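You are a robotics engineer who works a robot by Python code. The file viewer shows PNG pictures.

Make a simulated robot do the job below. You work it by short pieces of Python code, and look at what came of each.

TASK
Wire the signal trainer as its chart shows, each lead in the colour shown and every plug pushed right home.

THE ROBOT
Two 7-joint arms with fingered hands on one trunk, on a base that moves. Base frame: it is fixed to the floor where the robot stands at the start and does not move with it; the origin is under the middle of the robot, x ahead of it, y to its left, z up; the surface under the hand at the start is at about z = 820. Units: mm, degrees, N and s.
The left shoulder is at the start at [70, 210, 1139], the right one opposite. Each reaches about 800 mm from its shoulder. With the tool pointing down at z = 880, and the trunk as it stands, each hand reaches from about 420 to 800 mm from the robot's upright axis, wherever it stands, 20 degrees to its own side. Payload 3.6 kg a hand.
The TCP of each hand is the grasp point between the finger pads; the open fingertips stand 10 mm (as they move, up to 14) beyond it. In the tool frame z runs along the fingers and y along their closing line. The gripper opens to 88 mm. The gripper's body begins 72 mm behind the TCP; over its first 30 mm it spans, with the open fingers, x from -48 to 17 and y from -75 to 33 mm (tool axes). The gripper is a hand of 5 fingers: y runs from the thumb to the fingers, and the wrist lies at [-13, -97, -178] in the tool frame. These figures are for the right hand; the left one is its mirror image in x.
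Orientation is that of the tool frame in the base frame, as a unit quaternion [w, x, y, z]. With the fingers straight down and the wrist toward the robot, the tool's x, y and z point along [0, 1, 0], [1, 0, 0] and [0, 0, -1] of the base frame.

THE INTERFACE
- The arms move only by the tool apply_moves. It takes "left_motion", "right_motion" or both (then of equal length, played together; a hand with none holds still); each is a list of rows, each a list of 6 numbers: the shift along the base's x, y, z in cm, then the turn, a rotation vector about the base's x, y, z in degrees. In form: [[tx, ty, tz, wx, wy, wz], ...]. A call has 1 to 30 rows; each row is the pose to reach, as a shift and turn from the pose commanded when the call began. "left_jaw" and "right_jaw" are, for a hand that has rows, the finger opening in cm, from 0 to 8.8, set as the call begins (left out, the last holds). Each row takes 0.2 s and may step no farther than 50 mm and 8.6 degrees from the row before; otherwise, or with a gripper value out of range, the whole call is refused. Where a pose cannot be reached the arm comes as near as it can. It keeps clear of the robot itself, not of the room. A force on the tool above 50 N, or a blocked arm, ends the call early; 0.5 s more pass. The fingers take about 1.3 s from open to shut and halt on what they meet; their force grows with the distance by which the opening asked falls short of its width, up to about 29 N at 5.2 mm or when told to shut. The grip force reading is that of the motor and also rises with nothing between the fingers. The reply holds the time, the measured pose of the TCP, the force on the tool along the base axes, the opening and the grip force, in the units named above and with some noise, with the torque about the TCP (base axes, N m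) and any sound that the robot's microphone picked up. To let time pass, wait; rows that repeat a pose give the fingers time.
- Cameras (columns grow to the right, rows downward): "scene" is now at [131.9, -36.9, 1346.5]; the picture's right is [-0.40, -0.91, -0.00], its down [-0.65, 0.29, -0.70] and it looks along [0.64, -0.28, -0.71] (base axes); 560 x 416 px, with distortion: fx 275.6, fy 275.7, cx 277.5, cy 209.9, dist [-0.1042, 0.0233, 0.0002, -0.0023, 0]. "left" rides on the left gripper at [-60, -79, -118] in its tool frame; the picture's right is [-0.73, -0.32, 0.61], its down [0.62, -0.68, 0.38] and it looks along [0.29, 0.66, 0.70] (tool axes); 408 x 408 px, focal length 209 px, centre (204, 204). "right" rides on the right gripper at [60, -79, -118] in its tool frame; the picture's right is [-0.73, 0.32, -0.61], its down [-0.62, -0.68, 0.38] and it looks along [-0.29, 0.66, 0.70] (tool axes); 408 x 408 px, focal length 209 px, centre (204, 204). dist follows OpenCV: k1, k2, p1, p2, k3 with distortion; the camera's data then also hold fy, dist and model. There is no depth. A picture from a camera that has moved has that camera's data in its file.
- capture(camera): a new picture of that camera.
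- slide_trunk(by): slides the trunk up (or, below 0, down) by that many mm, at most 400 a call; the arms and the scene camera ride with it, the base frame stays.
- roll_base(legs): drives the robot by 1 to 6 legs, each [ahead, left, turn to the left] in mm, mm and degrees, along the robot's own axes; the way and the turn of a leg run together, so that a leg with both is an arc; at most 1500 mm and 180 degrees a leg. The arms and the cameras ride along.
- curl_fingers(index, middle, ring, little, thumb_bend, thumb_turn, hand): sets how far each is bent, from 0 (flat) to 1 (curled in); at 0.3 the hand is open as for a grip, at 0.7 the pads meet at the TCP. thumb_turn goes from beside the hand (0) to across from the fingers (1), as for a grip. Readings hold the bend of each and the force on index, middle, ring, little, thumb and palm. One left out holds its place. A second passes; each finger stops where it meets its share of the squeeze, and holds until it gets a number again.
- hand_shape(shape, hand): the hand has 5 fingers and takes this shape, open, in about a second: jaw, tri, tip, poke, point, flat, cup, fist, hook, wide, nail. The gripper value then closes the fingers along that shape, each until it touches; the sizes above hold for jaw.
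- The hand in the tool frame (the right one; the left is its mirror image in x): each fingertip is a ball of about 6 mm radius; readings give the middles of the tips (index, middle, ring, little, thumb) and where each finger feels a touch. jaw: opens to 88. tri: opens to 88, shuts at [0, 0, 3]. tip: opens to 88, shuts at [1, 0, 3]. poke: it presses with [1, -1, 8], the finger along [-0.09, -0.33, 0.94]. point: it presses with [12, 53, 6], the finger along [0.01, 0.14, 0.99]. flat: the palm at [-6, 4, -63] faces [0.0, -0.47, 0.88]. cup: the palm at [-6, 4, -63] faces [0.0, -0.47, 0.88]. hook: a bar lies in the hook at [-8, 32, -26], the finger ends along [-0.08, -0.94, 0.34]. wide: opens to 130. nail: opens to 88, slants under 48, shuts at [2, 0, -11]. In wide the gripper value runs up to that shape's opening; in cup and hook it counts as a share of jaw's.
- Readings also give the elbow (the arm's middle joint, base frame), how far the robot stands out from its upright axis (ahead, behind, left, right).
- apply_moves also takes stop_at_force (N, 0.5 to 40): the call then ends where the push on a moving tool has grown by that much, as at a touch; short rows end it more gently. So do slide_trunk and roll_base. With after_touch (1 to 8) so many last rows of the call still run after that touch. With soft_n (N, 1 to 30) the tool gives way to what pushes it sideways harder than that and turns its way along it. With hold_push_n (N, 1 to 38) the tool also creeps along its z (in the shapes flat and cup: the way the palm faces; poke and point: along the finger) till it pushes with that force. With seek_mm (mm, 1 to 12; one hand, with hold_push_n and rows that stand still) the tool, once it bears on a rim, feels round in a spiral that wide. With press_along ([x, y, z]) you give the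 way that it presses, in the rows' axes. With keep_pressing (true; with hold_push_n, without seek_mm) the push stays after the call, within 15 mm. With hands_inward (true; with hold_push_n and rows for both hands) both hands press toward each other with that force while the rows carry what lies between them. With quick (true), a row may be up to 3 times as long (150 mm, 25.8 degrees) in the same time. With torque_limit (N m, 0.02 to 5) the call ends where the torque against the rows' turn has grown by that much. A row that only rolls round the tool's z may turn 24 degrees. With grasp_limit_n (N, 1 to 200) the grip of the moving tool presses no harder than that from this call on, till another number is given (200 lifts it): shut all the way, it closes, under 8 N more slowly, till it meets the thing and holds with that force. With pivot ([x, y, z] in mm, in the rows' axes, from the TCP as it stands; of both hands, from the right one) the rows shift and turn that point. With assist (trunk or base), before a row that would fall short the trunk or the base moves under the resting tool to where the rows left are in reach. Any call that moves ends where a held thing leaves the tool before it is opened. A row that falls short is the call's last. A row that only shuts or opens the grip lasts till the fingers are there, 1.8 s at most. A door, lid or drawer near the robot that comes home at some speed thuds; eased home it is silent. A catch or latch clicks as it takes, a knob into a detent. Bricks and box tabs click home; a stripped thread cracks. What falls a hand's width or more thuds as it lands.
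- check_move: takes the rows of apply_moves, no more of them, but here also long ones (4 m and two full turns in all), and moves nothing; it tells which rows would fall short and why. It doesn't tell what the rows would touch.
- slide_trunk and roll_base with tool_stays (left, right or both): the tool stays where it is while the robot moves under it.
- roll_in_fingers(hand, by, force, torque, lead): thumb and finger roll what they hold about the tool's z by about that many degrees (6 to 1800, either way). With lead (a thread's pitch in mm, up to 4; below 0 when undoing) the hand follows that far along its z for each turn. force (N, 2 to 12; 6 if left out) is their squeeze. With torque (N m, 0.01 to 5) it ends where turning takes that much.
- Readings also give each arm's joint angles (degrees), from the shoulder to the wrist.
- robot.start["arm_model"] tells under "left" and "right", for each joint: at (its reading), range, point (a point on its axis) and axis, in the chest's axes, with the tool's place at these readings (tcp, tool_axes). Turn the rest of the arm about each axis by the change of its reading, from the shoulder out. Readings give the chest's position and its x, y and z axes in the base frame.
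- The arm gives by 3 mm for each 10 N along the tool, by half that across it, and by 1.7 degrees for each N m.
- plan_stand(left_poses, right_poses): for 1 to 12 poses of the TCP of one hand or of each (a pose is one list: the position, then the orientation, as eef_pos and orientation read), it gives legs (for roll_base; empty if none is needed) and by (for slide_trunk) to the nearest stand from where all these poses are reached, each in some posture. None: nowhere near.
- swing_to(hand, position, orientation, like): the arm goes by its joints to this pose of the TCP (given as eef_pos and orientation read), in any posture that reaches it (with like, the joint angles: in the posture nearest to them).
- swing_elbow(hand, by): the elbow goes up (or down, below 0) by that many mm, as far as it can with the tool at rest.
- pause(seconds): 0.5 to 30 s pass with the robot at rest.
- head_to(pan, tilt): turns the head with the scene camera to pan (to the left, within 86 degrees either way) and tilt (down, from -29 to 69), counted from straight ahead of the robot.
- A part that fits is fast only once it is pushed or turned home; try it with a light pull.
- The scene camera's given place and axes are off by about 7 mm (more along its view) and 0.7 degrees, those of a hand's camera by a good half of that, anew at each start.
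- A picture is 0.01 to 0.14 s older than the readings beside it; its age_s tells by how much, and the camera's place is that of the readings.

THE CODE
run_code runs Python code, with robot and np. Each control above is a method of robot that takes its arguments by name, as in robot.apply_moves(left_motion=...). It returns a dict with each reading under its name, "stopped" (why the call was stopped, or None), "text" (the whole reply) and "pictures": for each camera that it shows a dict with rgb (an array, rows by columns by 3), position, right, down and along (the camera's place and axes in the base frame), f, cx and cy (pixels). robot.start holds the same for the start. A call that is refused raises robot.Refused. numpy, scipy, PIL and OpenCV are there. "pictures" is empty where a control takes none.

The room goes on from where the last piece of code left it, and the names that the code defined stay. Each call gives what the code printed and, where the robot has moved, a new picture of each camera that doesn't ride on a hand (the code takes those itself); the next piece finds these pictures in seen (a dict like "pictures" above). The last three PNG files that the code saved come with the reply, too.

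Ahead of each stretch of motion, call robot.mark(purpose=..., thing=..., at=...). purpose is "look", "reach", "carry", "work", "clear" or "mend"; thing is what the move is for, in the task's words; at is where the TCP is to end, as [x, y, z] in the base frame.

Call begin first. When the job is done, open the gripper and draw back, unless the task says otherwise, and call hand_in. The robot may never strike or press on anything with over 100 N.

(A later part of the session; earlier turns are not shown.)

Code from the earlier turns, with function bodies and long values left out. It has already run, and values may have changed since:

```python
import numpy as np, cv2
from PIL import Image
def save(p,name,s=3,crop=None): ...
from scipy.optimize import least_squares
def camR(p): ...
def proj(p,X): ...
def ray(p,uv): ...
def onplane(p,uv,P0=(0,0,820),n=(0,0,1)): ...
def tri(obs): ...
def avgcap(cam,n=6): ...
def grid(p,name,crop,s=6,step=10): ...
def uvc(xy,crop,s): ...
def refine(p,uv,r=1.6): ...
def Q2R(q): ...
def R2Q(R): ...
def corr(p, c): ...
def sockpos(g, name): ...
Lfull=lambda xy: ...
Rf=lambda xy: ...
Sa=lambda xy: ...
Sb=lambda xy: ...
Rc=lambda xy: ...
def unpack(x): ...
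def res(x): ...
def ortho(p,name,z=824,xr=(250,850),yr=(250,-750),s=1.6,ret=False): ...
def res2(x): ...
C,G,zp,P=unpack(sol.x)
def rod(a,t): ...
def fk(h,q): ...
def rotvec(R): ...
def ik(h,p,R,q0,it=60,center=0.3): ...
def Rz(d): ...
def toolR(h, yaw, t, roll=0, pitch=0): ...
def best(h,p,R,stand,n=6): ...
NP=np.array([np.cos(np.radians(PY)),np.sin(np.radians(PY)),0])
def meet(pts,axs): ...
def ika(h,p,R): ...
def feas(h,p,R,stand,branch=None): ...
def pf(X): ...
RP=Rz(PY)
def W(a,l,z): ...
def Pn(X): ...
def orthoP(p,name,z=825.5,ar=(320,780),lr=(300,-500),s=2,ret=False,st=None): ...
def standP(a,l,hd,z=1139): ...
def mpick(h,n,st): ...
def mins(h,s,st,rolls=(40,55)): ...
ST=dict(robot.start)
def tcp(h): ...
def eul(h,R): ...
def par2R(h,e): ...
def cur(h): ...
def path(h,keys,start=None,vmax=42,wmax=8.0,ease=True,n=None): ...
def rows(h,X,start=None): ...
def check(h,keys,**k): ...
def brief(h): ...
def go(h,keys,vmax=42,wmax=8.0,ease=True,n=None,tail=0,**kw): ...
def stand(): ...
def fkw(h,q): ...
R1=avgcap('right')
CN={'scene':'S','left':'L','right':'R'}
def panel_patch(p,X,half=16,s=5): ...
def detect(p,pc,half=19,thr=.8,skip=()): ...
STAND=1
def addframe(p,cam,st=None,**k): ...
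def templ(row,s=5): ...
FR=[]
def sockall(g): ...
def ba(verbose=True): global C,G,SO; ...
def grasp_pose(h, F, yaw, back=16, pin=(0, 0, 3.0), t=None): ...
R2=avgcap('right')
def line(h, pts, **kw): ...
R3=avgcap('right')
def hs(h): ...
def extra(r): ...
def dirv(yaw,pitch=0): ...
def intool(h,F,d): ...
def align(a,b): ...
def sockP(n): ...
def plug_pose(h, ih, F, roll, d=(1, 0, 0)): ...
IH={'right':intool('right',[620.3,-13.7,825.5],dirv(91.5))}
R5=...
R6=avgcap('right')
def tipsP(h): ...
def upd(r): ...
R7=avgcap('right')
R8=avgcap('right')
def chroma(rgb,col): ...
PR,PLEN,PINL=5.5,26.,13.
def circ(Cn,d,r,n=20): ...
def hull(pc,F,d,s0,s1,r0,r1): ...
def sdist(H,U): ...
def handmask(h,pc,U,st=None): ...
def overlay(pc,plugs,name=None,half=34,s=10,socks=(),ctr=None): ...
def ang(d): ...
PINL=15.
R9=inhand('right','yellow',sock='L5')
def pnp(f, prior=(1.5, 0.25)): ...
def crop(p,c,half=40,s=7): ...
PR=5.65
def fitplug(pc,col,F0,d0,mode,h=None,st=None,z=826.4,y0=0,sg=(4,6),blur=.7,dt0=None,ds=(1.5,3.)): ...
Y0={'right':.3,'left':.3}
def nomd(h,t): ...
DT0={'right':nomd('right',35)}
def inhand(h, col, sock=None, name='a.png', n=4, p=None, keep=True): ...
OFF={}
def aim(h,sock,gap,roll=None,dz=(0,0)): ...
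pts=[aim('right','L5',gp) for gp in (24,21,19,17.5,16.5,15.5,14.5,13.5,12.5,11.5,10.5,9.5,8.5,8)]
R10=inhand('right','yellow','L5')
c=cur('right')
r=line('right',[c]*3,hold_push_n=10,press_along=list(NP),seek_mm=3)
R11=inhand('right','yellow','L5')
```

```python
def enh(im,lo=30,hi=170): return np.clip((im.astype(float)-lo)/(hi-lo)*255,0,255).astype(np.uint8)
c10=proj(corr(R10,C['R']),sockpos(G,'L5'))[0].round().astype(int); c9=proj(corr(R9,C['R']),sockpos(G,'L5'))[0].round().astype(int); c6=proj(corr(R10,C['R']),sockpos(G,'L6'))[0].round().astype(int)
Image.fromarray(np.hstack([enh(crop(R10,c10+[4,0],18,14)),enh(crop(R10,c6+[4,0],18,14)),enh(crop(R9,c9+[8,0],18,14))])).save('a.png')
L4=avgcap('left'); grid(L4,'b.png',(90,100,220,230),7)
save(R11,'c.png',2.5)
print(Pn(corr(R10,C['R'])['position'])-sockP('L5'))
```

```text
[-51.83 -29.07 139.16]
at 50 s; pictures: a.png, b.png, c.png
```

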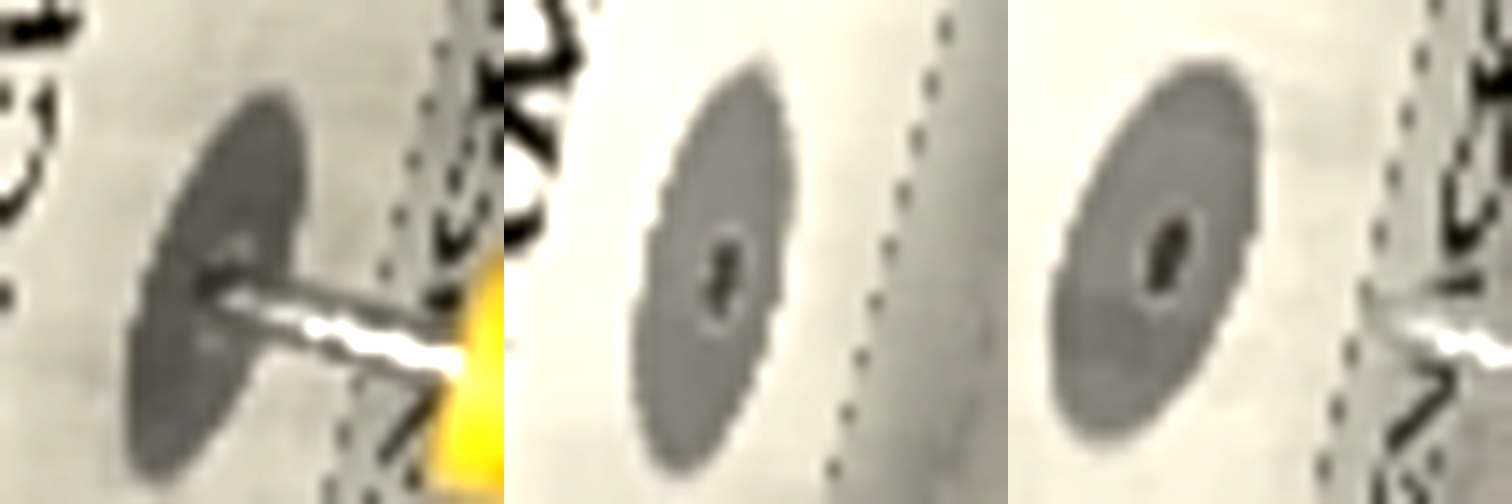

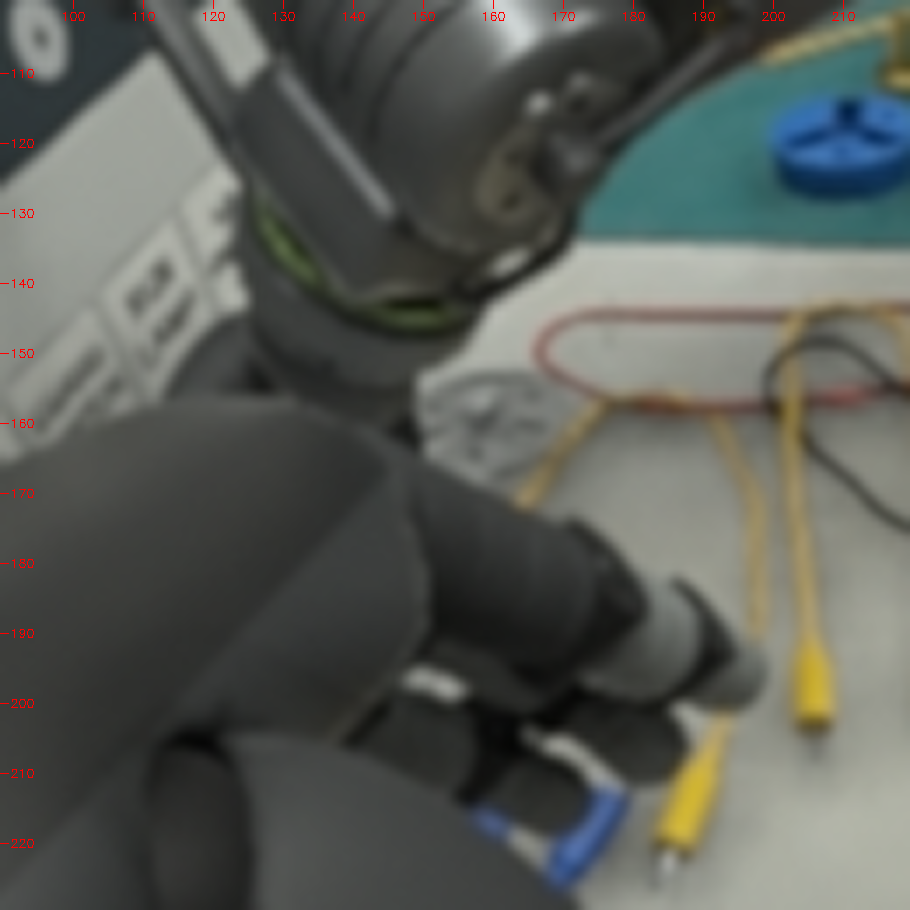

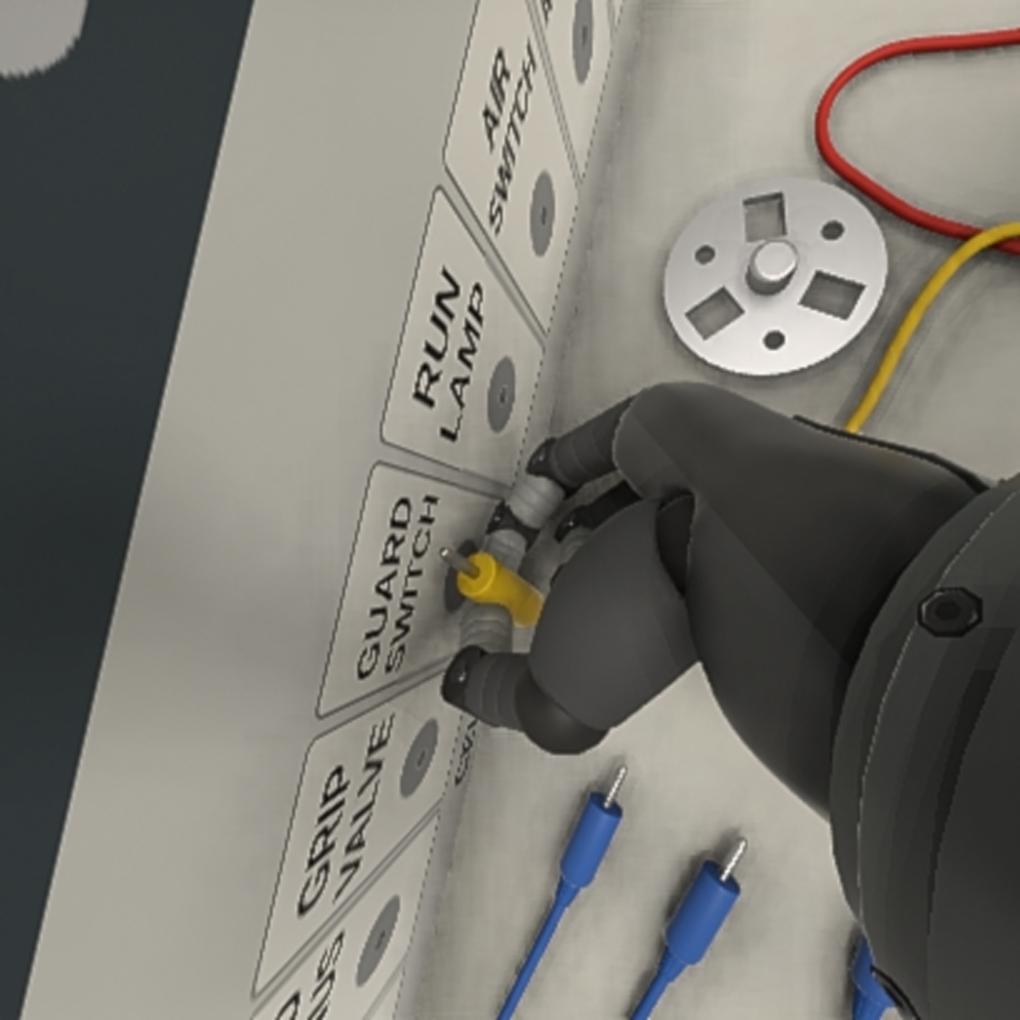

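```python
def toolcam(h,c=None):
    # the hand camera in its tool frame
    p=R10 if h=='right' else L4
    return corr(TC[h],C[CN[h]] if c is None else c)
TC={}
for h in('left','right'):
    p=avgcap(h,8); r_=robot.check_move(**{h+'_motion':[[0,0,0,0,0,0]]}); pp,R=tcp(h)
    TC[h]=dict(position=R.T@(p['position']-pp),right=R.T@p['right'],down=R.T@p['down'],along=R.T@p['along'],f=p['f'],cx=p['cx'],cy=p['cy']); print(TC[h])
tc=toolcam('right')
def tipview(p,tips,half=20,s=9):
    out=[]
    for T in tips:
        c=proj(tc,T)[0]; ci=c.round().astype(int); im=enh(crop(p,ci,half,s),20,220).copy(); z=(np.array(T)-tc['position'])@tc['along']
        cv2.circle(im,tuple(((c-ci+half+.5)*s).astype(int).tolist()),int(6*tc['f']/z*s),(255,0,0),1); out.append(im)
    return np.vstack(out)
Image.fromarray(np.hstack([tipview(R1,[[0,48.8,1.5],[0,-49.6,.3]]),tipview(R2,[[1.4,18.9,2.6],[0,-18.7,2.1]]),tipview(R6,[[1.8,15.4,-11.4],[2.1,-15.9,-11.7]]),tipview(R8,[[2.9,4.4,-7.8],[1.6,-14.5,-10.6]])])).save('a.png')
print(tc['position'])
```

```text
{'position': array([ -59.69,  -79.96, -115.63]), 'right': array([-0.73, -0.32,  0.61]), 'down': array([ 0.62, -0.68,  0.38]), 'along': array([0.29, 0.66, 0.69]), 'f': 208.7, 'cx': 204.0, 'cy': 204.0}
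{'position': array([  60.9 ,  -78.01, -117.11]), 'right': array([-0.73,  0.32, -0.61]), 'down': array([-0.62, -0.68,  0.38]), 'along': array([-0.29,  0.66,  0.69]), 'f': 208.7, 'cx': 204.0, 'cy': 204.0}
[  55.34  -80.15 -120.75]
at 50 s; pictures: scene, a.png
```

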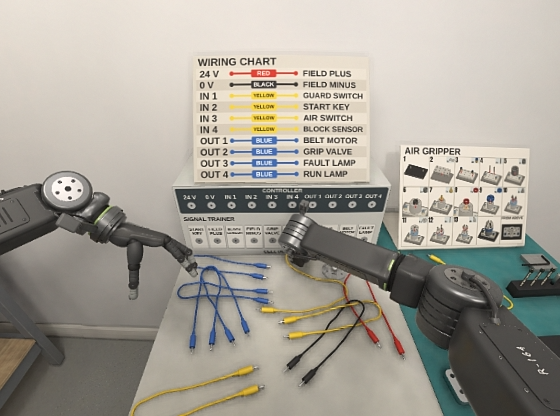

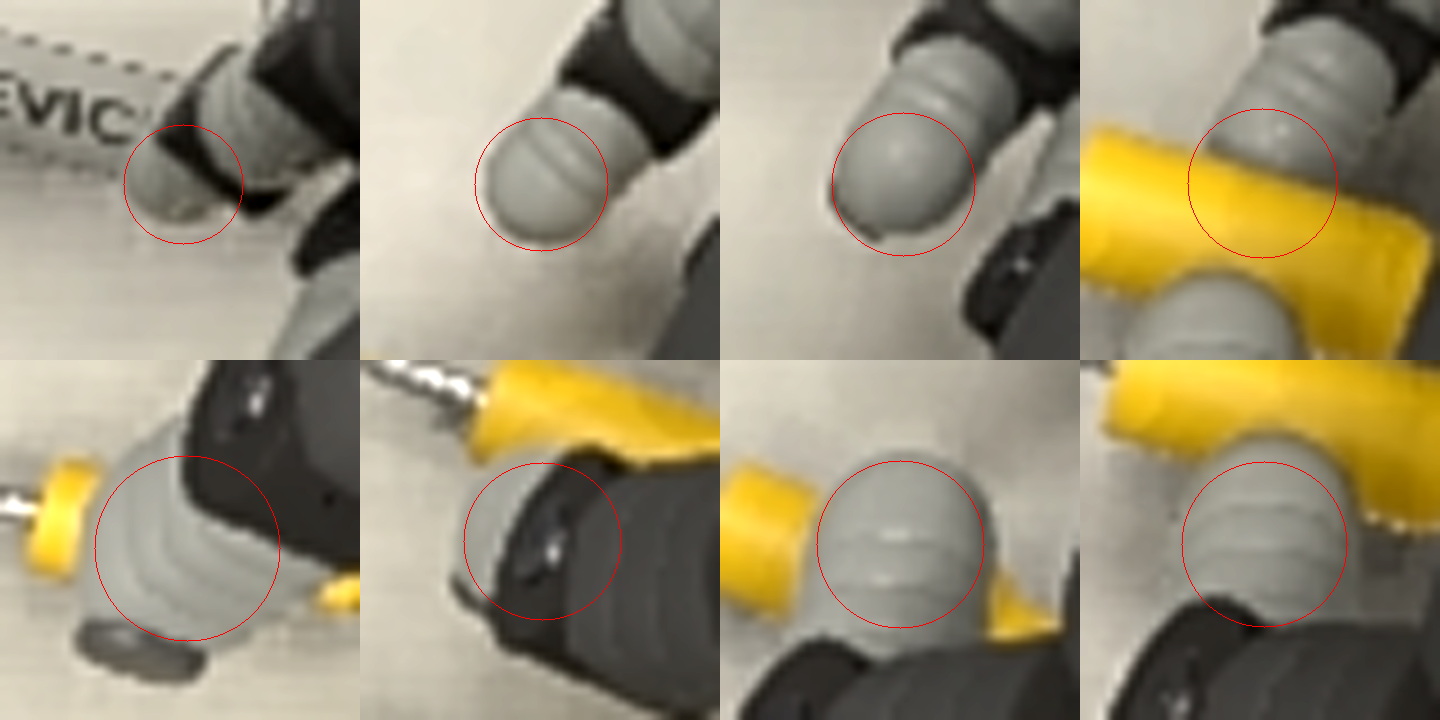

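```python
def posed(p,cam,half=26):
    pc=corr(p,C[cam]); det=detect(p,pc,half=half,thr=.89)
    if len(det)<2: return pc
    x,e=pnp(dict(p=p,cam=cam,d=det),prior=(.8,.1)); return corr(p,C[cam]+x)
PR=5.5
views={'R1':posed(R1,'R'),'R2':posed(R2,'R'),'R5':posed(R5,'R',30),'R6':posed(R6,'R'),'R8':posed(R8,'R'),'R9':posed(R9,'R'),'R7':posed(R7,'R')}
for nm,(a,l,y) in dict(A1=(707,38,-98),A2=(668,47,-105),B1=(622,36,-95),B2=(591,33,-102)).items():
    o=[]
    for k,pc in views.items():
        if nm[0]=='B' and k in('R6','R7','R8','R9'): continue
        if nm=='A1' and k=='R7': continue
        F,d,q,e=fitplug(pc,'blue',W(a,l,826),RP@dirv(y),'table',z=826); o.append((pc,proj(pc,F)[0])); print('  ',nm,k,Pn(F).round(1),ang(d),'%.3f %.2f'%(q,e))
    X,e=tri(o); print(nm,Pn(X),np.abs(e).max())
pc=views['R7']; F,d,q,e=fitplug(pc,'yellow',W(657,8,826),RP@dirv(81),'table',z=826,h='right',st={'right_eef_pos':W(659.6,-1.7,816.4),'right_orientation':R2Q(par2R('right',[81.3,34.9,-.1])),'right_fingertips':[0,0,0,0,[1.3,-13.9,-11.5]]})
print(Pn(F),ang(d),q,e,'in cam',camR(pc)@(F-pc['position']),camR(pc)@d)
print('R9 est in cam',camR(tc)@(np.array([13.9,-5,-4.1])-tc['position']),camR(tc)@np.array([.8,-.02,.6]))
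overlay(pc,[(F,d)],'a.png')
```

```text
A1 R1 [705.4  40.7 826. ] [-100.8    0. ] 0.051 0.01
   A1 R2 [705.   40.5 826. ] [-101.6    0. ] 0.044 0.12
   A1 R5 [705.1  39.9 826. ] [-100.9    0. ] 0.044 0.15
   A1 R6 [705.   40.1 826. ] [-101.4    0. ] 0.050 0.11
   A1 R8 [704.8  40.  826. ] [-101.6    0. ] 0.050 0.15
   A1 R9 [705.1  39.9 826. ] [-100.9    0. ] 0.048 0.17
A1 [705.11  40.23 825.89] 0.3
   A2 R1 [667.3  48.7 826. ] [-105.    0.] 0.046 0.03
   A2 R2 [666.8  48.1 826. ] [-105.6    0. ] 0.038 0.08
   A2 R5 [667.2  47.8 826. ] [-104.7    0. ] 0.048 0.16
   A2 R6 [667.   47.9 826. ] [-105.3    0. ] 0.047 0.19
   A2 R8 [667.   48.1 826. ] [-105.4    0. ] 0.050 0.26
   A2 R9 [667.2  47.8 826. ] [-104.6    0. ] 0.051 0.22
   A2 R7 [666.9  47.9 826. ] [-105.2    0. ] 0.043 0.25
A2 [667.18  48.19 825.71] 0.3
   B1 R1 [620.9  35.4 826. ] [-96.   0.] 0.047 0.05
   B1 R2 [620.7  35.1 826. ] [-96.1   0. ] 0.044 0.18
   B1 R5 [621.   35.1 826. ] [-95.6   0. ] 0.053 0.20
B1 [620.89  35.34 825.8 ] 0.1
   B2 R1 [591.  33. 826.] [-103.    0.] 0.046 0.24
   B2 R2 [590.8  32.9 826. ] [-103.1    0. ] 0.037 0.34
   B2 R5 [591.   33.1 826. ] [-100.7    0. ] 0.061 0.40
B2 [590.94  33.06 825.86] 0.2
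[657.29   7.43 826.  ] [82.4 -0. ] 0.09683301076862244 0.5765893066312686 in cam [-16.91  18.58 144.88] [-0.95 -0.28  0.15]
R9 est in cam [-16.95  19.46 142.49] [-0.95 -0.26  0.17]
at 50 s; pictures: a.png
```

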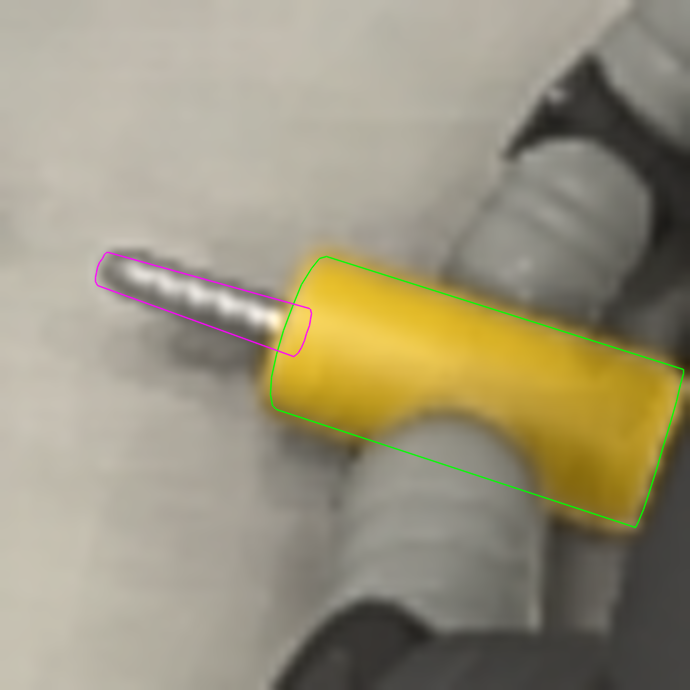

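```python
PR=6.0
views['R3']=posed(R3,'R'); views['R10']=posed(R10,'R')
def width_len(pc,col,F,d,s0=-1.5,s1=-7):
    # edge places (mm, at the axis) across the body, by chroma and by luminance
    ch=chroma(pc['rgb'],col); v=F-pc['position']; n=np.cross(d,v); n/=np.linalg.norm(n); t=np.arange(-10,10.01,.1); prof=[];lum=[]
    f=pc['rgb'].astype(np.float32)
    for s in np.linspace(s0,s1,12):
        uv=proj(pc,F+s*d+np.outer(t,n)).astype(np.float32)
        prof.append(cv2.remap(f,uv[None,:,0],uv[None,:,1],cv2.INTER_CUBIC)[0])
    return t,np.mean(prof,0)
import matplotlib
```

```text
Traceback (most recent call last):
  File "code38", line 12, in <module>
    import matplotlib
ModuleNotFoundError: No module named 'matplotlib'
at 50 s; pictures: none, as the robot has not moved
```

```python
def along_view(pc,F,d,s=12,ar=(-42,22),w=11):
    v=F-pc['position']; n=np.cross(d,v); n/=np.linalg.norm(n)
    A,B=np.meshgrid(np.arange(ar[1],ar[0],-1/s),np.arange(-w,w,1/s)); uv=proj(pc,F+np.outer(A.ravel(),d)+np.outer(B.ravel(),n)).astype(np.float32).reshape(*A.shape,2)
    im=cv2.remap(pc['rgb'],uv[...,0],uv[...,1],cv2.INTER_CUBIC)
    for x in(15,0,-26): cv2.line(im,(int((ar[1]-x)*s),0),(int((ar[1]-x)*s),40),(255,0,0),1); cv2.line(im,(int((ar[1]-x)*s),im.shape[0]-40),(int((ar[1]-x)*s),im.shape[0]),(255,0,0),1)
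    for y in(-6,6): cv2.line(im,(int((ar[1]-6)*s),int((y+w)*s)),(int((ar[1]-1.5)*s),int((y+w)*s)),(255,0,0),1)
    return im
ims=[]
for nm,k,(a,l,y) in(('F1','R1',(537,-7,100)),('F1','R2',(537,-7,100)),('E2','R2',(579,-19,95)),('E1','R3',(619,-17,89))):
    pc=views[k]; F,d,q,e=fitplug(pc,'yellow',W(a,l,826),RP@dirv(y),'table',z=825.8); print(nm,k,Pn(F),ang(d),'%.3f %.2f'%(q,e),'dist',np.linalg.norm(F-pc['position']).round(1)); ims.append(along_view(pc,F,d))
st7={'right_eef_pos':W(659.6,-1.7,816.4),'right_orientation':R2Q(par2R('right',[81.3,34.9,-.1])),'right_fingertips':[0,0,0,0,[1.3,-13.9,-11.5]]}
pc=views['R7']; F,d,q,e=fitplug(pc,'yellow',W(657,8,826),RP@dirv(81),'table',z=825.8,h='right',st=st7); print('R7',Pn(F),ang(d),q,e,camR(pc)@(F-pc['position'])); ims.append(along_view(pc,F,d))
for k,pl,ps in(('R8',[659.9,-2.2,840,81.2,35,0],[1.6,-14.5,-10.6]),('R9',[717.8,-23.3,862.5,-.6,38.8,44.6],[1.6,-14.5,-10.6]),('R10',[730.6,-22.9,864.1,-1.1,36.5,45],[.8,-13.7,-11.1])):
    st={'right_eef_pos':W(*pl[:3]),'right_orientation':R2Q(par2R('right',pl[3:])),'right_fingertips':[[2.9,4.4,-7.8],0,0,0,ps]}; st['right_fingertips']=[[2.9,4.4,-7.8],ps,ps,ps,ps]
    pc=corr({'R8':R8,'R9':R9,'R10':R10}[k],C['R']); R=par2R('right',pl[3:])
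    F,d,q,e=fitplug(pc,'yellow',W(*pl[:3])+R@[13.9,-5,-4.1],R@nomd('right',36),'hand',h='right',st=st,y0=.3,dt0=nomd('right',35)); print(k,q,e,camR(pc)@(F-pc['position']),camR(pc)@d); ims.append(along_view(pc,F,d))
Image.fromarray(np.hstack([np.vstack(ims[:4]),np.vstack(ims[4:])])).save('a.png')
```

```text
F1 R1 [539.    -8.38 825.8 ] [101.5  -0. ] 0.092 -0.07 dist 239.5
F1 R2 [538.79  -8.18 825.8 ] [101.4  -0. ] 0.094 -0.13 dist 162.7
E2 R2 [580.79 -20.92 825.8 ] [96.3 -0. ] 0.098 0.00 dist 165.2
E1 R3 [620.52 -18.25 825.8 ] [90.9 -0. ] 0.124 -0.19 dist 162.4
R7 [657.44   7.72 825.8 ] [82.4 -0. ] 0.09254602715512043 -0.027346775949391475 [-17.19  18.55 145.15]
R8 0.08618093524401148 -0.23250295980859187 [-17.24  19.04 143.66] [-0.95 -0.26  0.18]
R9 0.11119159412508622 -0.4202468564653829 [-17.57  18.98 143.83] [-0.95 -0.26  0.17]
R10 0.10079289927621926 -0.28619875306684656 [-16.81  19.74 145.14] [-0.95 -0.25  0.18]
at 50 s; pictures: a.png
```

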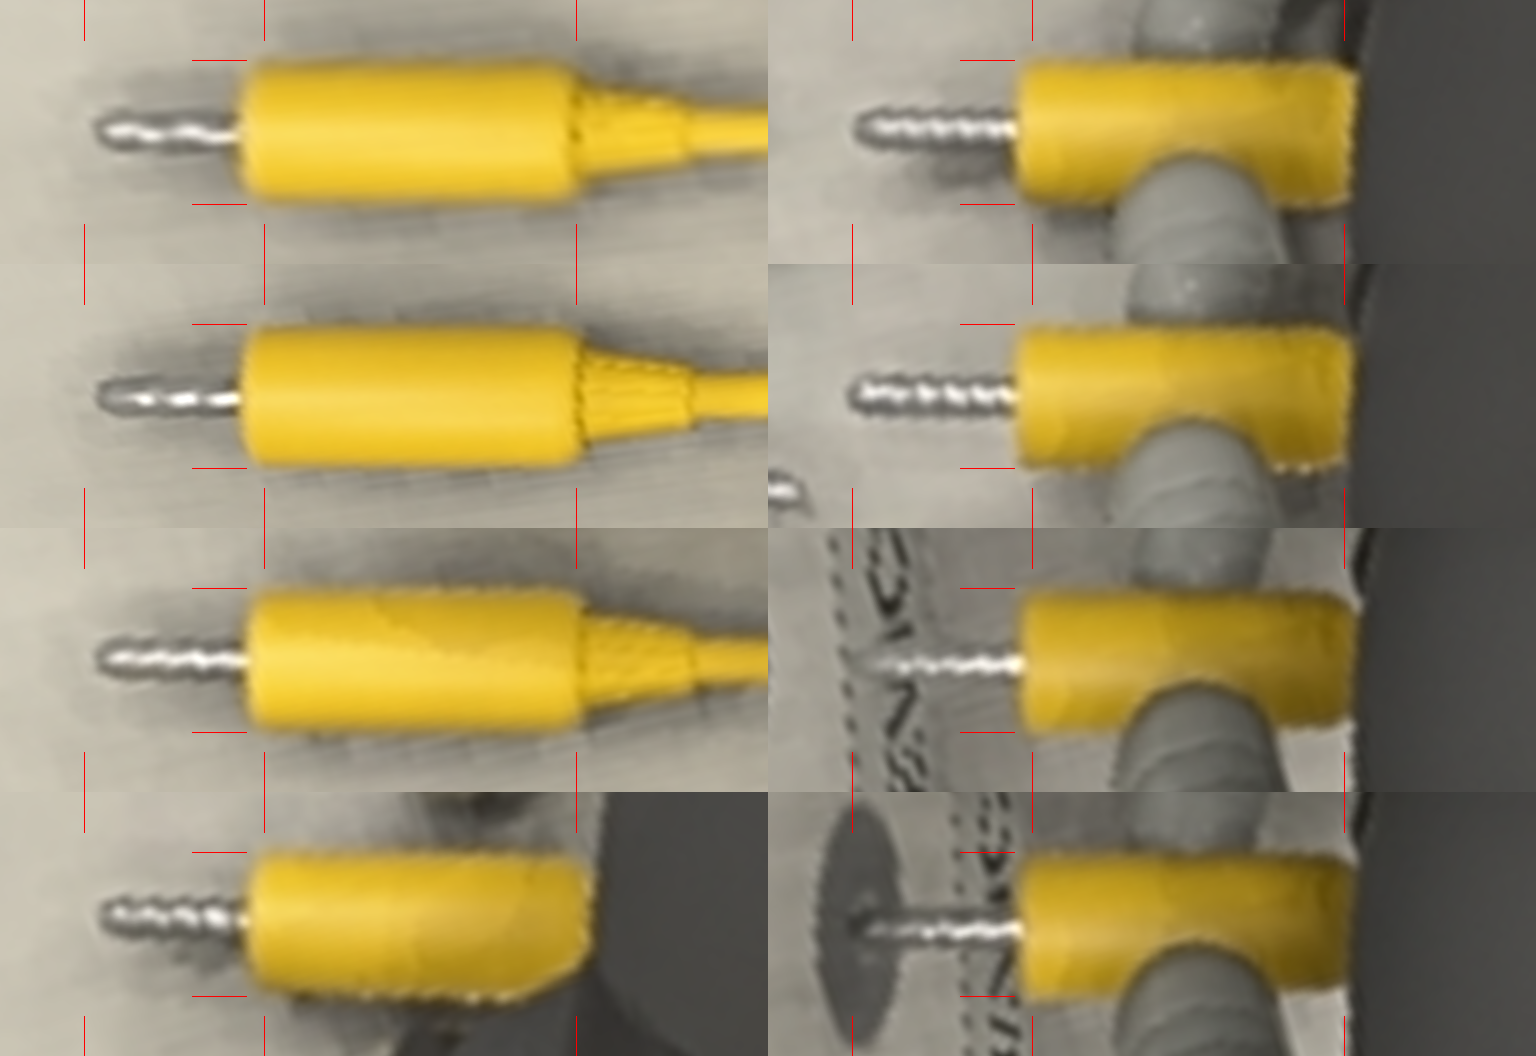

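```python
PINL=14.; ZP=825.8; TILT=34
c=cur('right'); keys=[[722,-19,860,8,40,34],[692,-20,846,45,34,0]]
r=check('right',keys+[[690,-20,816,45,34,0]])
robot.mark(purpose='mend',thing='yellow plug',at=list(W(690,-20,817)))
r=go('right',keys,vmax=14,wmax=7,grasp_limit_n=5); hs('right')
if not r.get('stopped'):
    pts=[[690,-20,z,45,34,0] for z in(841,837,833,830,827,824.5,822.5,821,819.5,818.3,817.3,816.5)]
    r=line('right',pts,stop_at_force=6); hs('right'); tipsP('right')
R12=avgcap('right'); save(R12,'a.png',2.5); Image.fromarray(crop(R12,(188,235),40,10)).save('b.png')
```

```text
11 rows: every row is in reach
right fingertips at the last pose, as now bent (base frame): [[660.0, -210.0, 827.0], [630.0, -221.0, 852.0], [616.0, -227.0, 850.0], [607.0, -232.0, 847.0], [648.0, -197.0, 825.0]]
right at [693.9 -21.2 844.7  45.   34.    0.1] F [-0.4  1.   0.2] w 1.9 grip 3.0 q [85, 19, -111, 84, -146, 64, -34] t 52.9
  tips [2.5, 3.2, -9.7] [2.8, -14.5, -11.2] ff [4.6, 0.0, 0.0, 0.1, 4.7, 0.0] touch [[3.7, 1.4, -11.1], None, None, None, [3.6, -10.1, -11.7]] M [-0.    0.01  0.01]
right at [689.3 -20.4 816.8  45.2  33.8   0.1] F [1.  0.9 1.1] w 0.0 grip 3.2 q [82, 18, -112, 82, -149, 62, -32] t 56.1
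  tips [4.1, -0.8, -10.8] [1.4, -10.3, -11.1] ff [0.0, 3.1, 0.1, 0.0, 0.0, 0.0] touch [None, [-6.8, -3.0, -27.3], None, None, None] M [-0.06  0.07  0.04]
  ballsP [array([686.9, -21.7, 828.1]), array([678.5, -16.7, 826.8])] touchP [array([672.5, -33.1, 835.7])]
at 56 s; pictures: scene, a.png, b.png
```

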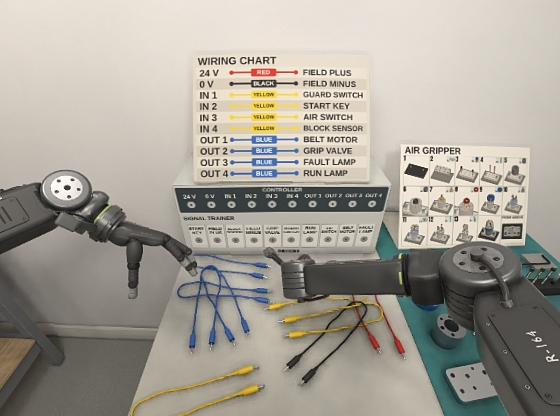

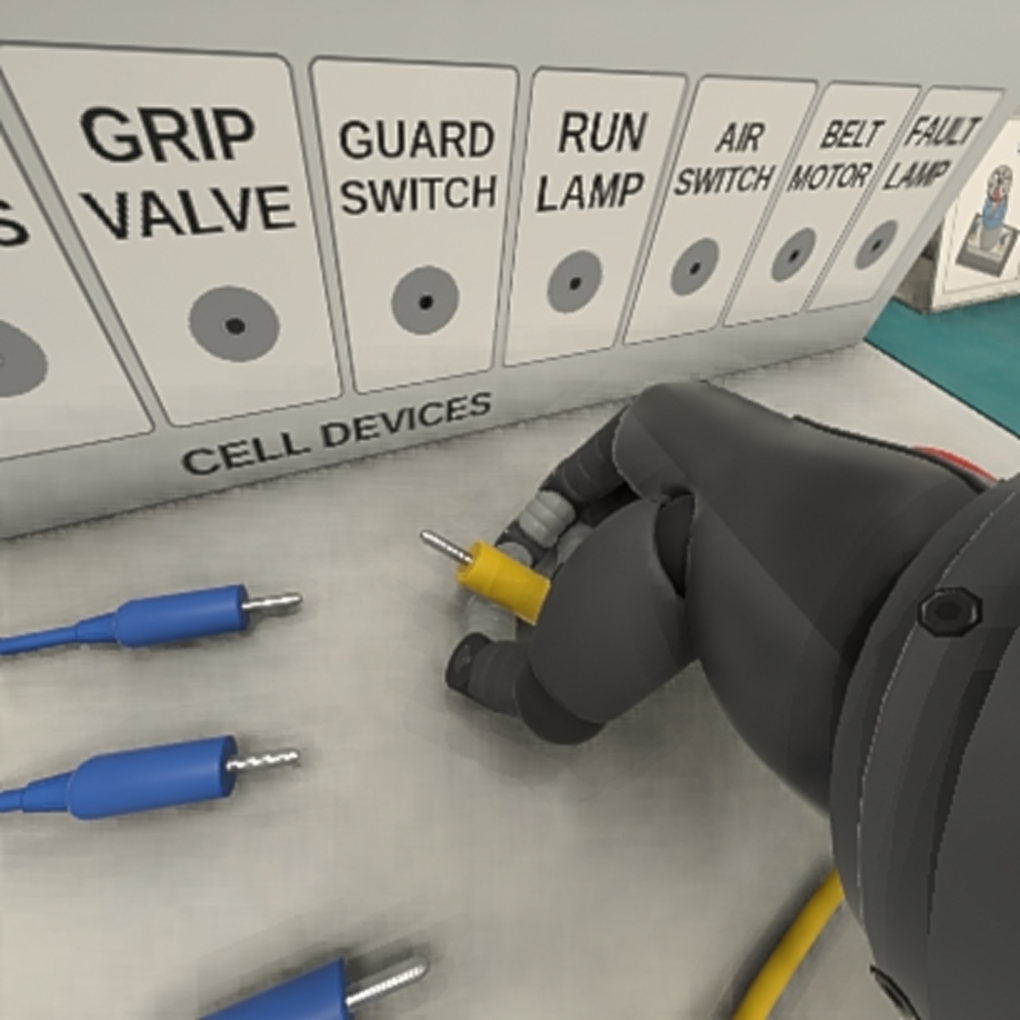

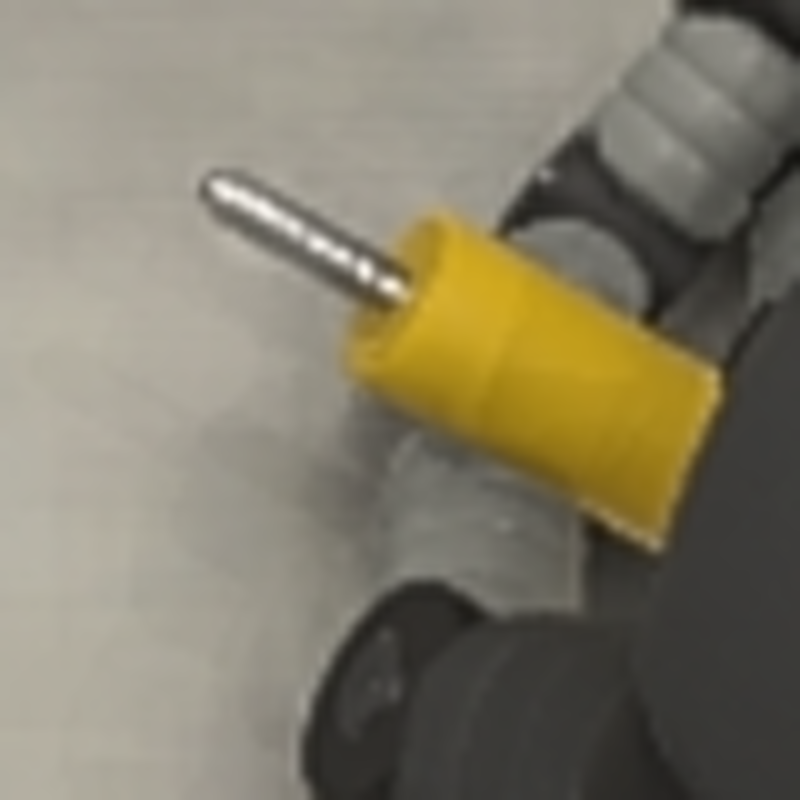

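```python
c=cur('right')
r=line('right',[c+[0,0,1.5,0,0,0],c+[0,0,2.5,0,0,0],c+[0,0,2.5,0,0,0],c+[0,0,2.5,0,0,0]],jaw=2.4); hs('right'); tipsP('right')
R13=avgcap('right'); print(addframe(R13,'R',thr=.93)); pc=posed(R13,'R'); Image.fromarray(crop(R13,(188,235),60,7)).save('b.png'); orthoP(pc,'a.png',ZP,(640,730),(30,-70),8);
```

```text
right at [688.  -21.3 819.8  45.1  33.9   0.1] F [ 0.1 -0.9  0.7] w 24.3 grip 0.0 q [82, 18, -112, 82, -149, 63, -32] t 57.4
  tips [0.5, 18.3, -10.0] [2.3, -19.8, -11.6] ff [0.1, 0.0, 0.0, 0.0, 0.1, 0.1] touch None M [-0.02 -0.02  0.01]
  ballsP [array([697.3, -37.9, 828.3]), array([670.8, -10.6, 830.7])] touchP []
{'L4': 0.99, 'L5': 0.99, 'L6': 0.99, 'L7': 0.99, 'L8': 0.99, 'L9': 0.99}
at 58 s; pictures: scene, b.png, a.png
```

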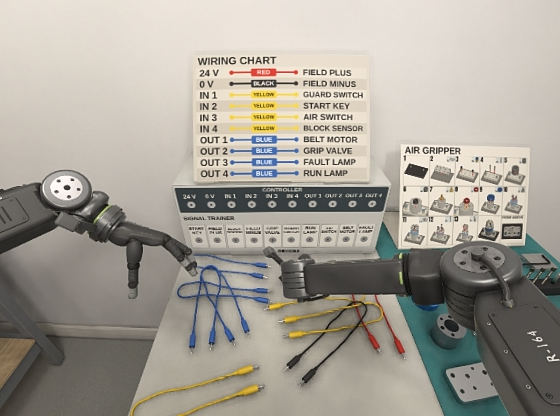

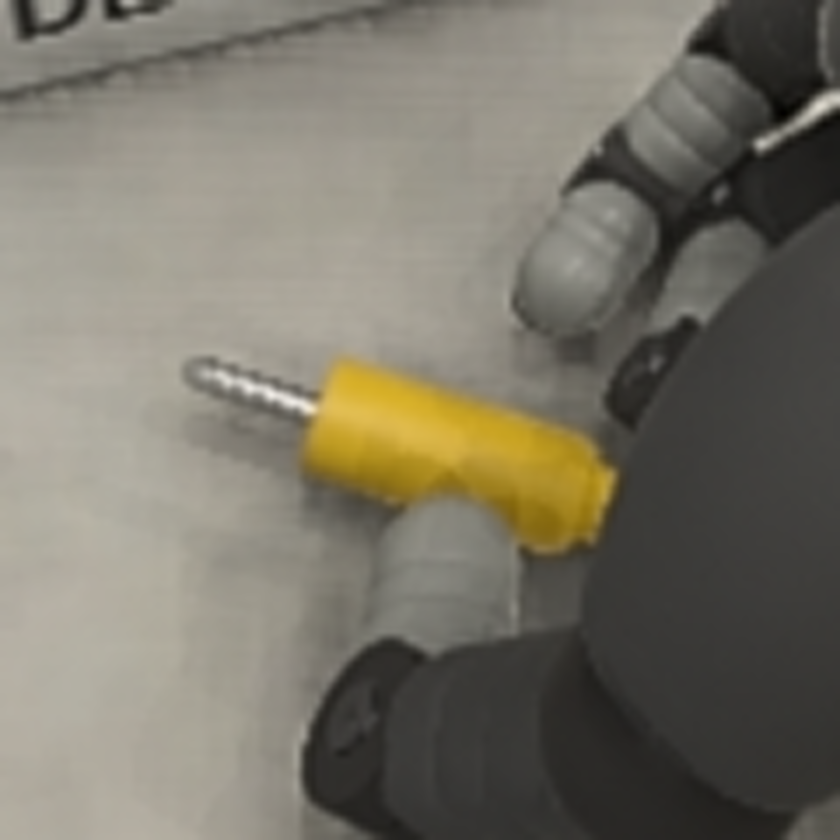

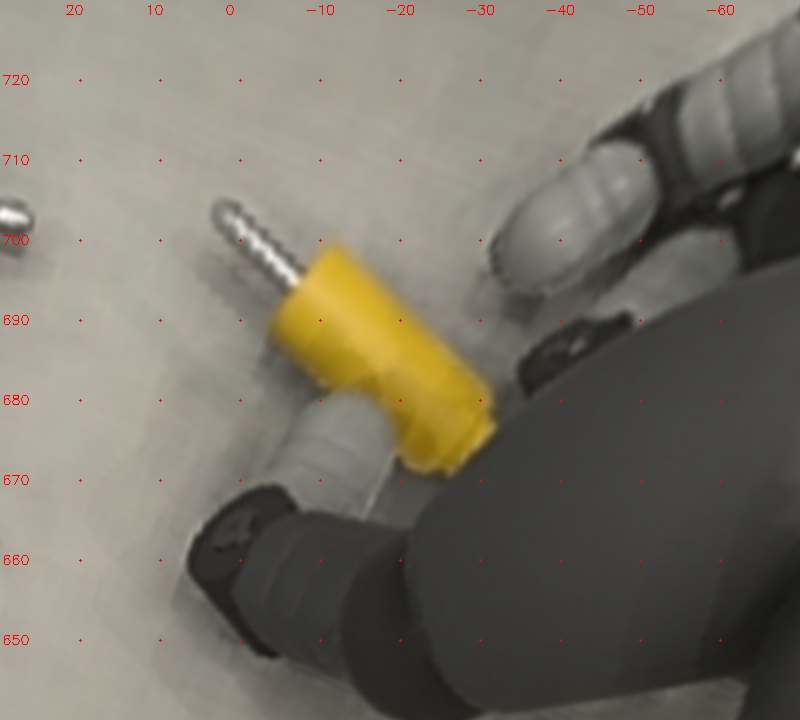

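```python
def rect(pc,F,d,ss,ys):
    v=F-pc['position']; n=np.cross(d,v); n/=np.linalg.norm(n); A,B=np.meshgrid(ss,ys)
    uv=proj(pc,F+np.outer(A.ravel(),d)+np.outer(B.ravel(),n)).astype(np.float32).reshape(*A.shape,2)
    return cv2.remap(pc['rgb'].astype(np.float32),uv[...,0],uv[...,1],cv2.INTER_CUBIC)
def cues(pc,col,F,d):
    ss=np.arange(-4,19,.05); ys=np.arange(-7,7.01,.1); I=rect(pc,F,d,ss,ys); g=I@[.3,.59,.11]
    bg=g[(abs(ys)>2.8)&(abs(ys)<3.6)].mean(0); D=np.sqrt(((g[abs(ys)<1.0]-bg)**2).mean(0))
    gr=np.gradient(g[abs(ys)<.8].mean(0)); k=(ss>12)&(ss<17)
    lev=np.median(D[(ss>9)&(ss<13)]); 
    # tip: outermost strong dark-to-light edge
    gm=cv2.GaussianBlur(gr[None].astype(np.float32),(0,0),2)[0]; i=np.where(k)[0][gm[k].argmax()]; tip=ss[i]
    ch={'yellow':(I[...,0]+I[...,1])/2-I[...,2],'blue':I[...,2]-I[...,0],'red':I[...,0]-I[...,1],'black':-g}[col]
    def edge(y0,y1):
        c=ch[(abs(ys)>=y0)&(abs(ys)<=y1)].mean(0); a=c[(ss>-4)&(ss<-2.5)].mean(); b=c[(ss>4.5)&(ss<6)].mean(); k=(ss>-2.5)&(ss<4.5)
        return -2.5+((c[k]-b)/(a-b)).sum()*.05
    v=F-pc['position']; th=np.degrees(np.arcsin(v@d/np.linalg.norm(v)))
    return dict(th=round(th,1),tip=round(tip,2),e0=round(edge(0,1.5),2),e3=round(edge(2.3,3.8),2),e5=round(edge(4.2,5),2),mmpx=round(np.linalg.norm(v)/pc['f'],2))
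views['R12']=posed(R12,'R'); views['R13']=posed(R13,'R')
for nm,k,col,(a,l,y) in(('F1','R1','yellow',(539,-8,101)),('F1','R2','yellow',(539,-8,101)),('E2','R2','yellow',(581,-21,96)),('E1','R3','yellow',(620,-18,91)),('E2','R3','yellow',(581,-21,96)),('B2','R2','blue',(591,33,-103)),('B1','R3','blue',(621,35,-96)),('A2','R7','blue',(667,48,-105)),('A2','R13','blue',(667,48,-105)),('A1','R13','blue',(705,40,-101)),('A1','R9','blue',(705,40,-101)),('E1','R7','yellow',(657,8,82)),('E1','R13','yellow',(693,-9,47))):
    pc=views[k]; F,d,q,e=fitplug(pc,col,W(a,l,826),RP@dirv(y),'table',z=ZP,**(dict(h='right',st=st7) if (nm,k)==('E1','R7') else dict(h='right') if (nm,k)==('E1','R13') else {})); c=cues(pc,col,F,d)
    print(nm,k,{a:float(b) for a,b in c.items()},'tip-e3 %.2f'%(c['tip']-c['e3']),'model %.2f'%(14-5.15*abs(np.tan(np.radians(c['th'])))))
print(Pn(F),ang(d))
```

```text
F1 R1 {'th': 16.0, 'tip': 14.15, 'e0': 1.9900000095367432, 'e3': 1.659999966621399, 'e5': 1.190000057220459, 'mmpx': 1.15} tip-e3 12.49 model 12.52
F1 R2 {'th': 16.8, 'tip': 14.0, 'e0': 2.0399999618530273, 'e3': 1.6299999952316284, 'e5': 1.1399999856948853, 'mmpx': 0.78} tip-e3 12.37 model 12.45
E2 R2 {'th': 10.6, 'tip': 14.05, 'e0': 1.4900000095367432, 'e3': 1.2300000190734863, 'e5': 0.8500000238418579, 'mmpx': 0.79} tip-e3 12.82 model 13.04
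E1 R3 {'th': 13.5, 'tip': 13.75, 'e0': 1.4600000381469727, 'e3': 1.0199999809265137, 'e5': 0.5600000023841858, 'mmpx': 0.78} tip-e3 12.73 model 12.76
E2 R3 {'th': 12.4, 'tip': 14.2, 'e0': 1.690000057220459, 'e3': 1.4600000381469727, 'e5': 1.090000033378601, 'mmpx': 0.7} tip-e3 12.74 model 12.87
B2 R2 {'th': -32.0, 'tip': 15.5, 'e0': -0.4399999976158142, 'e3': 0.6299999952316284, 'e5': 0.7599999904632568, 'mmpx': 0.9} tip-e3 14.87 model 10.78
B1 R3 {'th': -33.4, 'tip': 15.05, 'e0': -0.44999998807907104, 'e3': 0.7200000286102295, 'e5': 0.7300000190734863, 'mmpx': 0.88} tip-e3 14.33 model 10.60
A2 R7 {'th': -30.8, 'tip': 14.6, 'e0': -0.6200000047683716, 'e3': 0.7300000190734863, 'e5': 0.6200000047683716, 'mmpx': 0.78} tip-e3 13.87 model 10.93
A2 R13 {'th': -16.9, 'tip': 14.15, 'e0': -0.6600000262260437, 'e3': 0.05999999865889549, 'e5': 0.23000000417232513, 'mmpx': 0.66} tip-e3 14.09 model 12.44
A1 R13 {'th': -13.8, 'tip': 14.5, 'e0': -0.27000001072883606, 'e3': 0.1899999976158142, 'e5': 0.3100000023841858, 'mmpx': 0.74} tip-e3 14.31 model 12.74
A1 R9 {'th': -27.9, 'tip': 13.45, 'e0': -0.6100000143051147, 'e3': 0.5899999737739563, 'e5': 0.7300000190734863, 'mmpx': 1.01} tip-e3 12.86 model 11.27
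E1 R7 {'th': 12.7, 'tip': 14.9, 'e0': 1.409999966621399, 'e3': 1.2100000381469727, 'e5': 0.9100000262260437, 'mmpx': 0.71} tip-e3 13.69 model 12.84
E1 R13 {'th': 12.7, 'tip': 15.9, 'e0': 1.2999999523162842, 'e3': 1.1699999570846558, 'e5': 1.0499999523162842, 'mmpx': 0.71} tip-e3 14.73 model 12.84
[693.48  -8.16 825.8 ] [46.3 -0. ]
at 58 s; pictures: none, as the robot has not moved
```

```python
def fit2(pc,col,F,d,tip,pri,h=None,st=None,blur=.7):
    # silhouette plus the pin's tip (a pixel); pri(F,d) gives further residuals
    ch=chroma(pc['rgb'],col); a=np.cross(d,[0,0,1.]); a/=np.linalg.norm(a); b=np.cross(a,d)
    H=hull(pc,F,d,0,-PLEN,PR,PR); mg=5; lo=np.maximum(H.min(0)-mg,0).astype(int); hi=np.minimum(H.max(0)+mg,np.array(ch.shape[::-1])-1).astype(int)
    uu,vv=np.meshgrid(np.arange(lo[0],hi[0]+1),np.arange(lo[1],hi[1]+1)); U=np.c_[uu.ravel(),vv.ravel()].astype(float)
    ok=(sdist(H,U)<mg-1)&(sdist(hull(pc,F,d,.5,PINL,1.9,1.9),U)>.5)&(sdist(hull(pc,F,d,-PLEN+3,-PLEN-30,11,11),U)>0)
    if h: ok&=~handmask(h,pc,U,st)
    U=U[ok]; v=ch[U[:,1].astype(int),U[:,0].astype(int)]; e0=proj(pc,[F,F+d]); u=(e0[1]-e0[0])/np.linalg.norm(e0[1]-e0[0])
    def mk(x):
        dd=d+np.radians(x[3])*a+np.radians(x[4])*b; return F+x[:3],dd/np.linalg.norm(dd)
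    def rs(x):
        f,dd=mk(x); s=sdist(hull(pc,f,dd,0,-PLEN,PR,PR),U)
        e=(1/(1+np.exp(np.clip((s-x[5])/(.58*blur),-30,30)))-v)/.3; e=e/(1+e*e)**.25*.7
        r=list(e)+[(x[5]+.1)/.3]+list(pri(f,dd))
        if tip is not None: r.append((proj(pc,f+PINL*dd)[0]-tip)@u/.12)
        return np.array(r)
    s=least_squares(rs,np.zeros(6),x_scale=[1,1,1,2,2,.5],jac=lambda x:np.array([(rs(x+.05*e)-rs(x-.05*e))/.1 for e in np.eye(6)]).T,max_nfev=30); F,d=mk(s.x)
    return F,d,s.x[5]
def tippx(pc,col,F,d): return proj(pc,F+cues(pc,col,F,d)['tip']*d)[0]
def rear_on_table(f,dd): return [((f-PLEN*dd)[2]-ZP)/.3]
for nm,k,col,(a,l,y) in(('F1','R1','yellow',(539,-8,101)),('F1','R2','yellow',(539,-8,101)),('E2','R2','yellow',(581,-21,96)),('E1','R3','yellow',(620,-18,91)),('E2','R3','yellow',(581,-21,96)),('E1','R7','yellow',(657,8,82)),('E1','R13','yellow',(693,-9,47))):
    pc=views[k]; kw=dict(h='right',st=st7) if (nm,k)==('E1','R7') else dict(h='right') if (nm,k)==('E1','R13') else {}
    F,d,q,e=fitplug(pc,col,W(a,l,826),RP@dirv(y),'table',z=ZP,**kw); tp_=tippx(pc,col,F,d); F,d,e=fit2(pc,col,F,d,tp_,rear_on_table,**kw); print(nm,k,Pn(F),ang(d),round(e,2))
Image.fromarray(along_view(pc,F,d,14)).save('a.png')
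```

```text
F1 R1 [538.95  -8.03 825.39] [101.5  -0.9] -0.17
F1 R2 [538.75  -7.91 825.33] [101.4  -1. ] -0.21
E2 R2 [580.94 -20.56 825.13] [95.7 -1.5] -0.13
E1 R3 [620.55 -18.47 825.76] [90.6 -0.1] -0.04
E2 R3 [580.85 -20.6  825.54] [96.1 -0.6] -0.09
E1 R7 [656.4    7.82 827.39] [85.   3.5] -0.14
E1 R13 [692.13  -6.72 828.91] [51.5  6.9] -0.26
at 58 s; pictures: a.png
```

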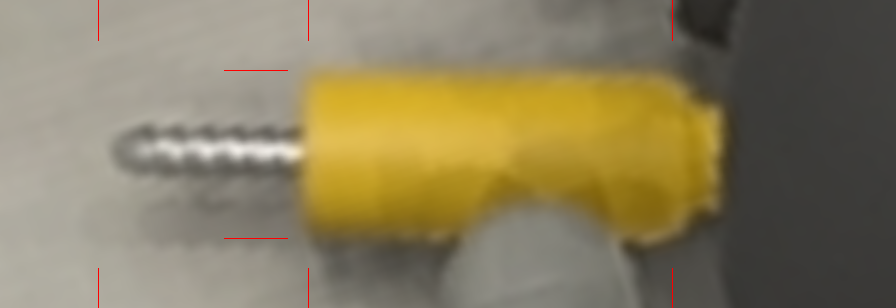

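```python
PIN={'right':(1.8,-.5,-11.0),'left':(-1.8,-.5,-11.0)}
g=grasp_pose('right',[692.1,-6.7,ZP],50,back=15,pin=PIN['right']); print(g)
r=line('right',[cur('right')+[0,0,5,0,0,0],g+[0,0,11,0,0,0],g+[0,0,11,0,0,0]]); hs('right'); tipsP('right')
def lying(h,col,F,yaw,name='a.png',free=True,p=None):
    cam=CN[h]; p=p or avgcap(h,4); addframe(p,cam,thr=.93,half=22); pc=corr(p,C[cam])
    F,d,q,e=fitplug(pc,col,W(F[0],F[1],ZP),RP@dirv(yaw),'table',z=ZP,h=h); print('flat fit',Pn(F).round(1),ang(d),'%.3f %.2f'%(q,e))
    out=(Pn(F),ang(d)[0])
    if free:
        F2,d2,e=fit2(pc,col,F,d,tippx(pc,col,F,d),rear_on_table,h=h); print('free fit',Pn(F2).round(1),ang(d2))
    if name: overlay(pc,[(F,d)],name,half=50,s=6)
    return out
lying('right','yellow',[692,-7],50)
```

```text
[685.84 -14.94 815.67  50.    34.     0.  ]
right at [686.3 -14.5 826.8  49.9  34.   -0.3] F [0.2 0.5 0.4] w 24.2 grip 0.1 q [84, 19, -112, 84, -149, 60, -34] t 58.6
  tips [0.5, 18.3, -10.0] [2.3, -19.8, -11.6] ff [0.0, 0.1, 0.2, 0.0, 0.0, 0.0] touch None M [0.05 0.02 0.  ]
  ballsP [array([697. , -30.2, 835.5]), array([668.2,  -5.2, 837.6])] touchP []
flat fit [693.6  -6.3 825.8] [46.8 -0. ] 0.083 0.01
free fit [692.3  -5.1 828.6] [50.7  6.2]
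at 59 s; pictures: scene, a.png
```

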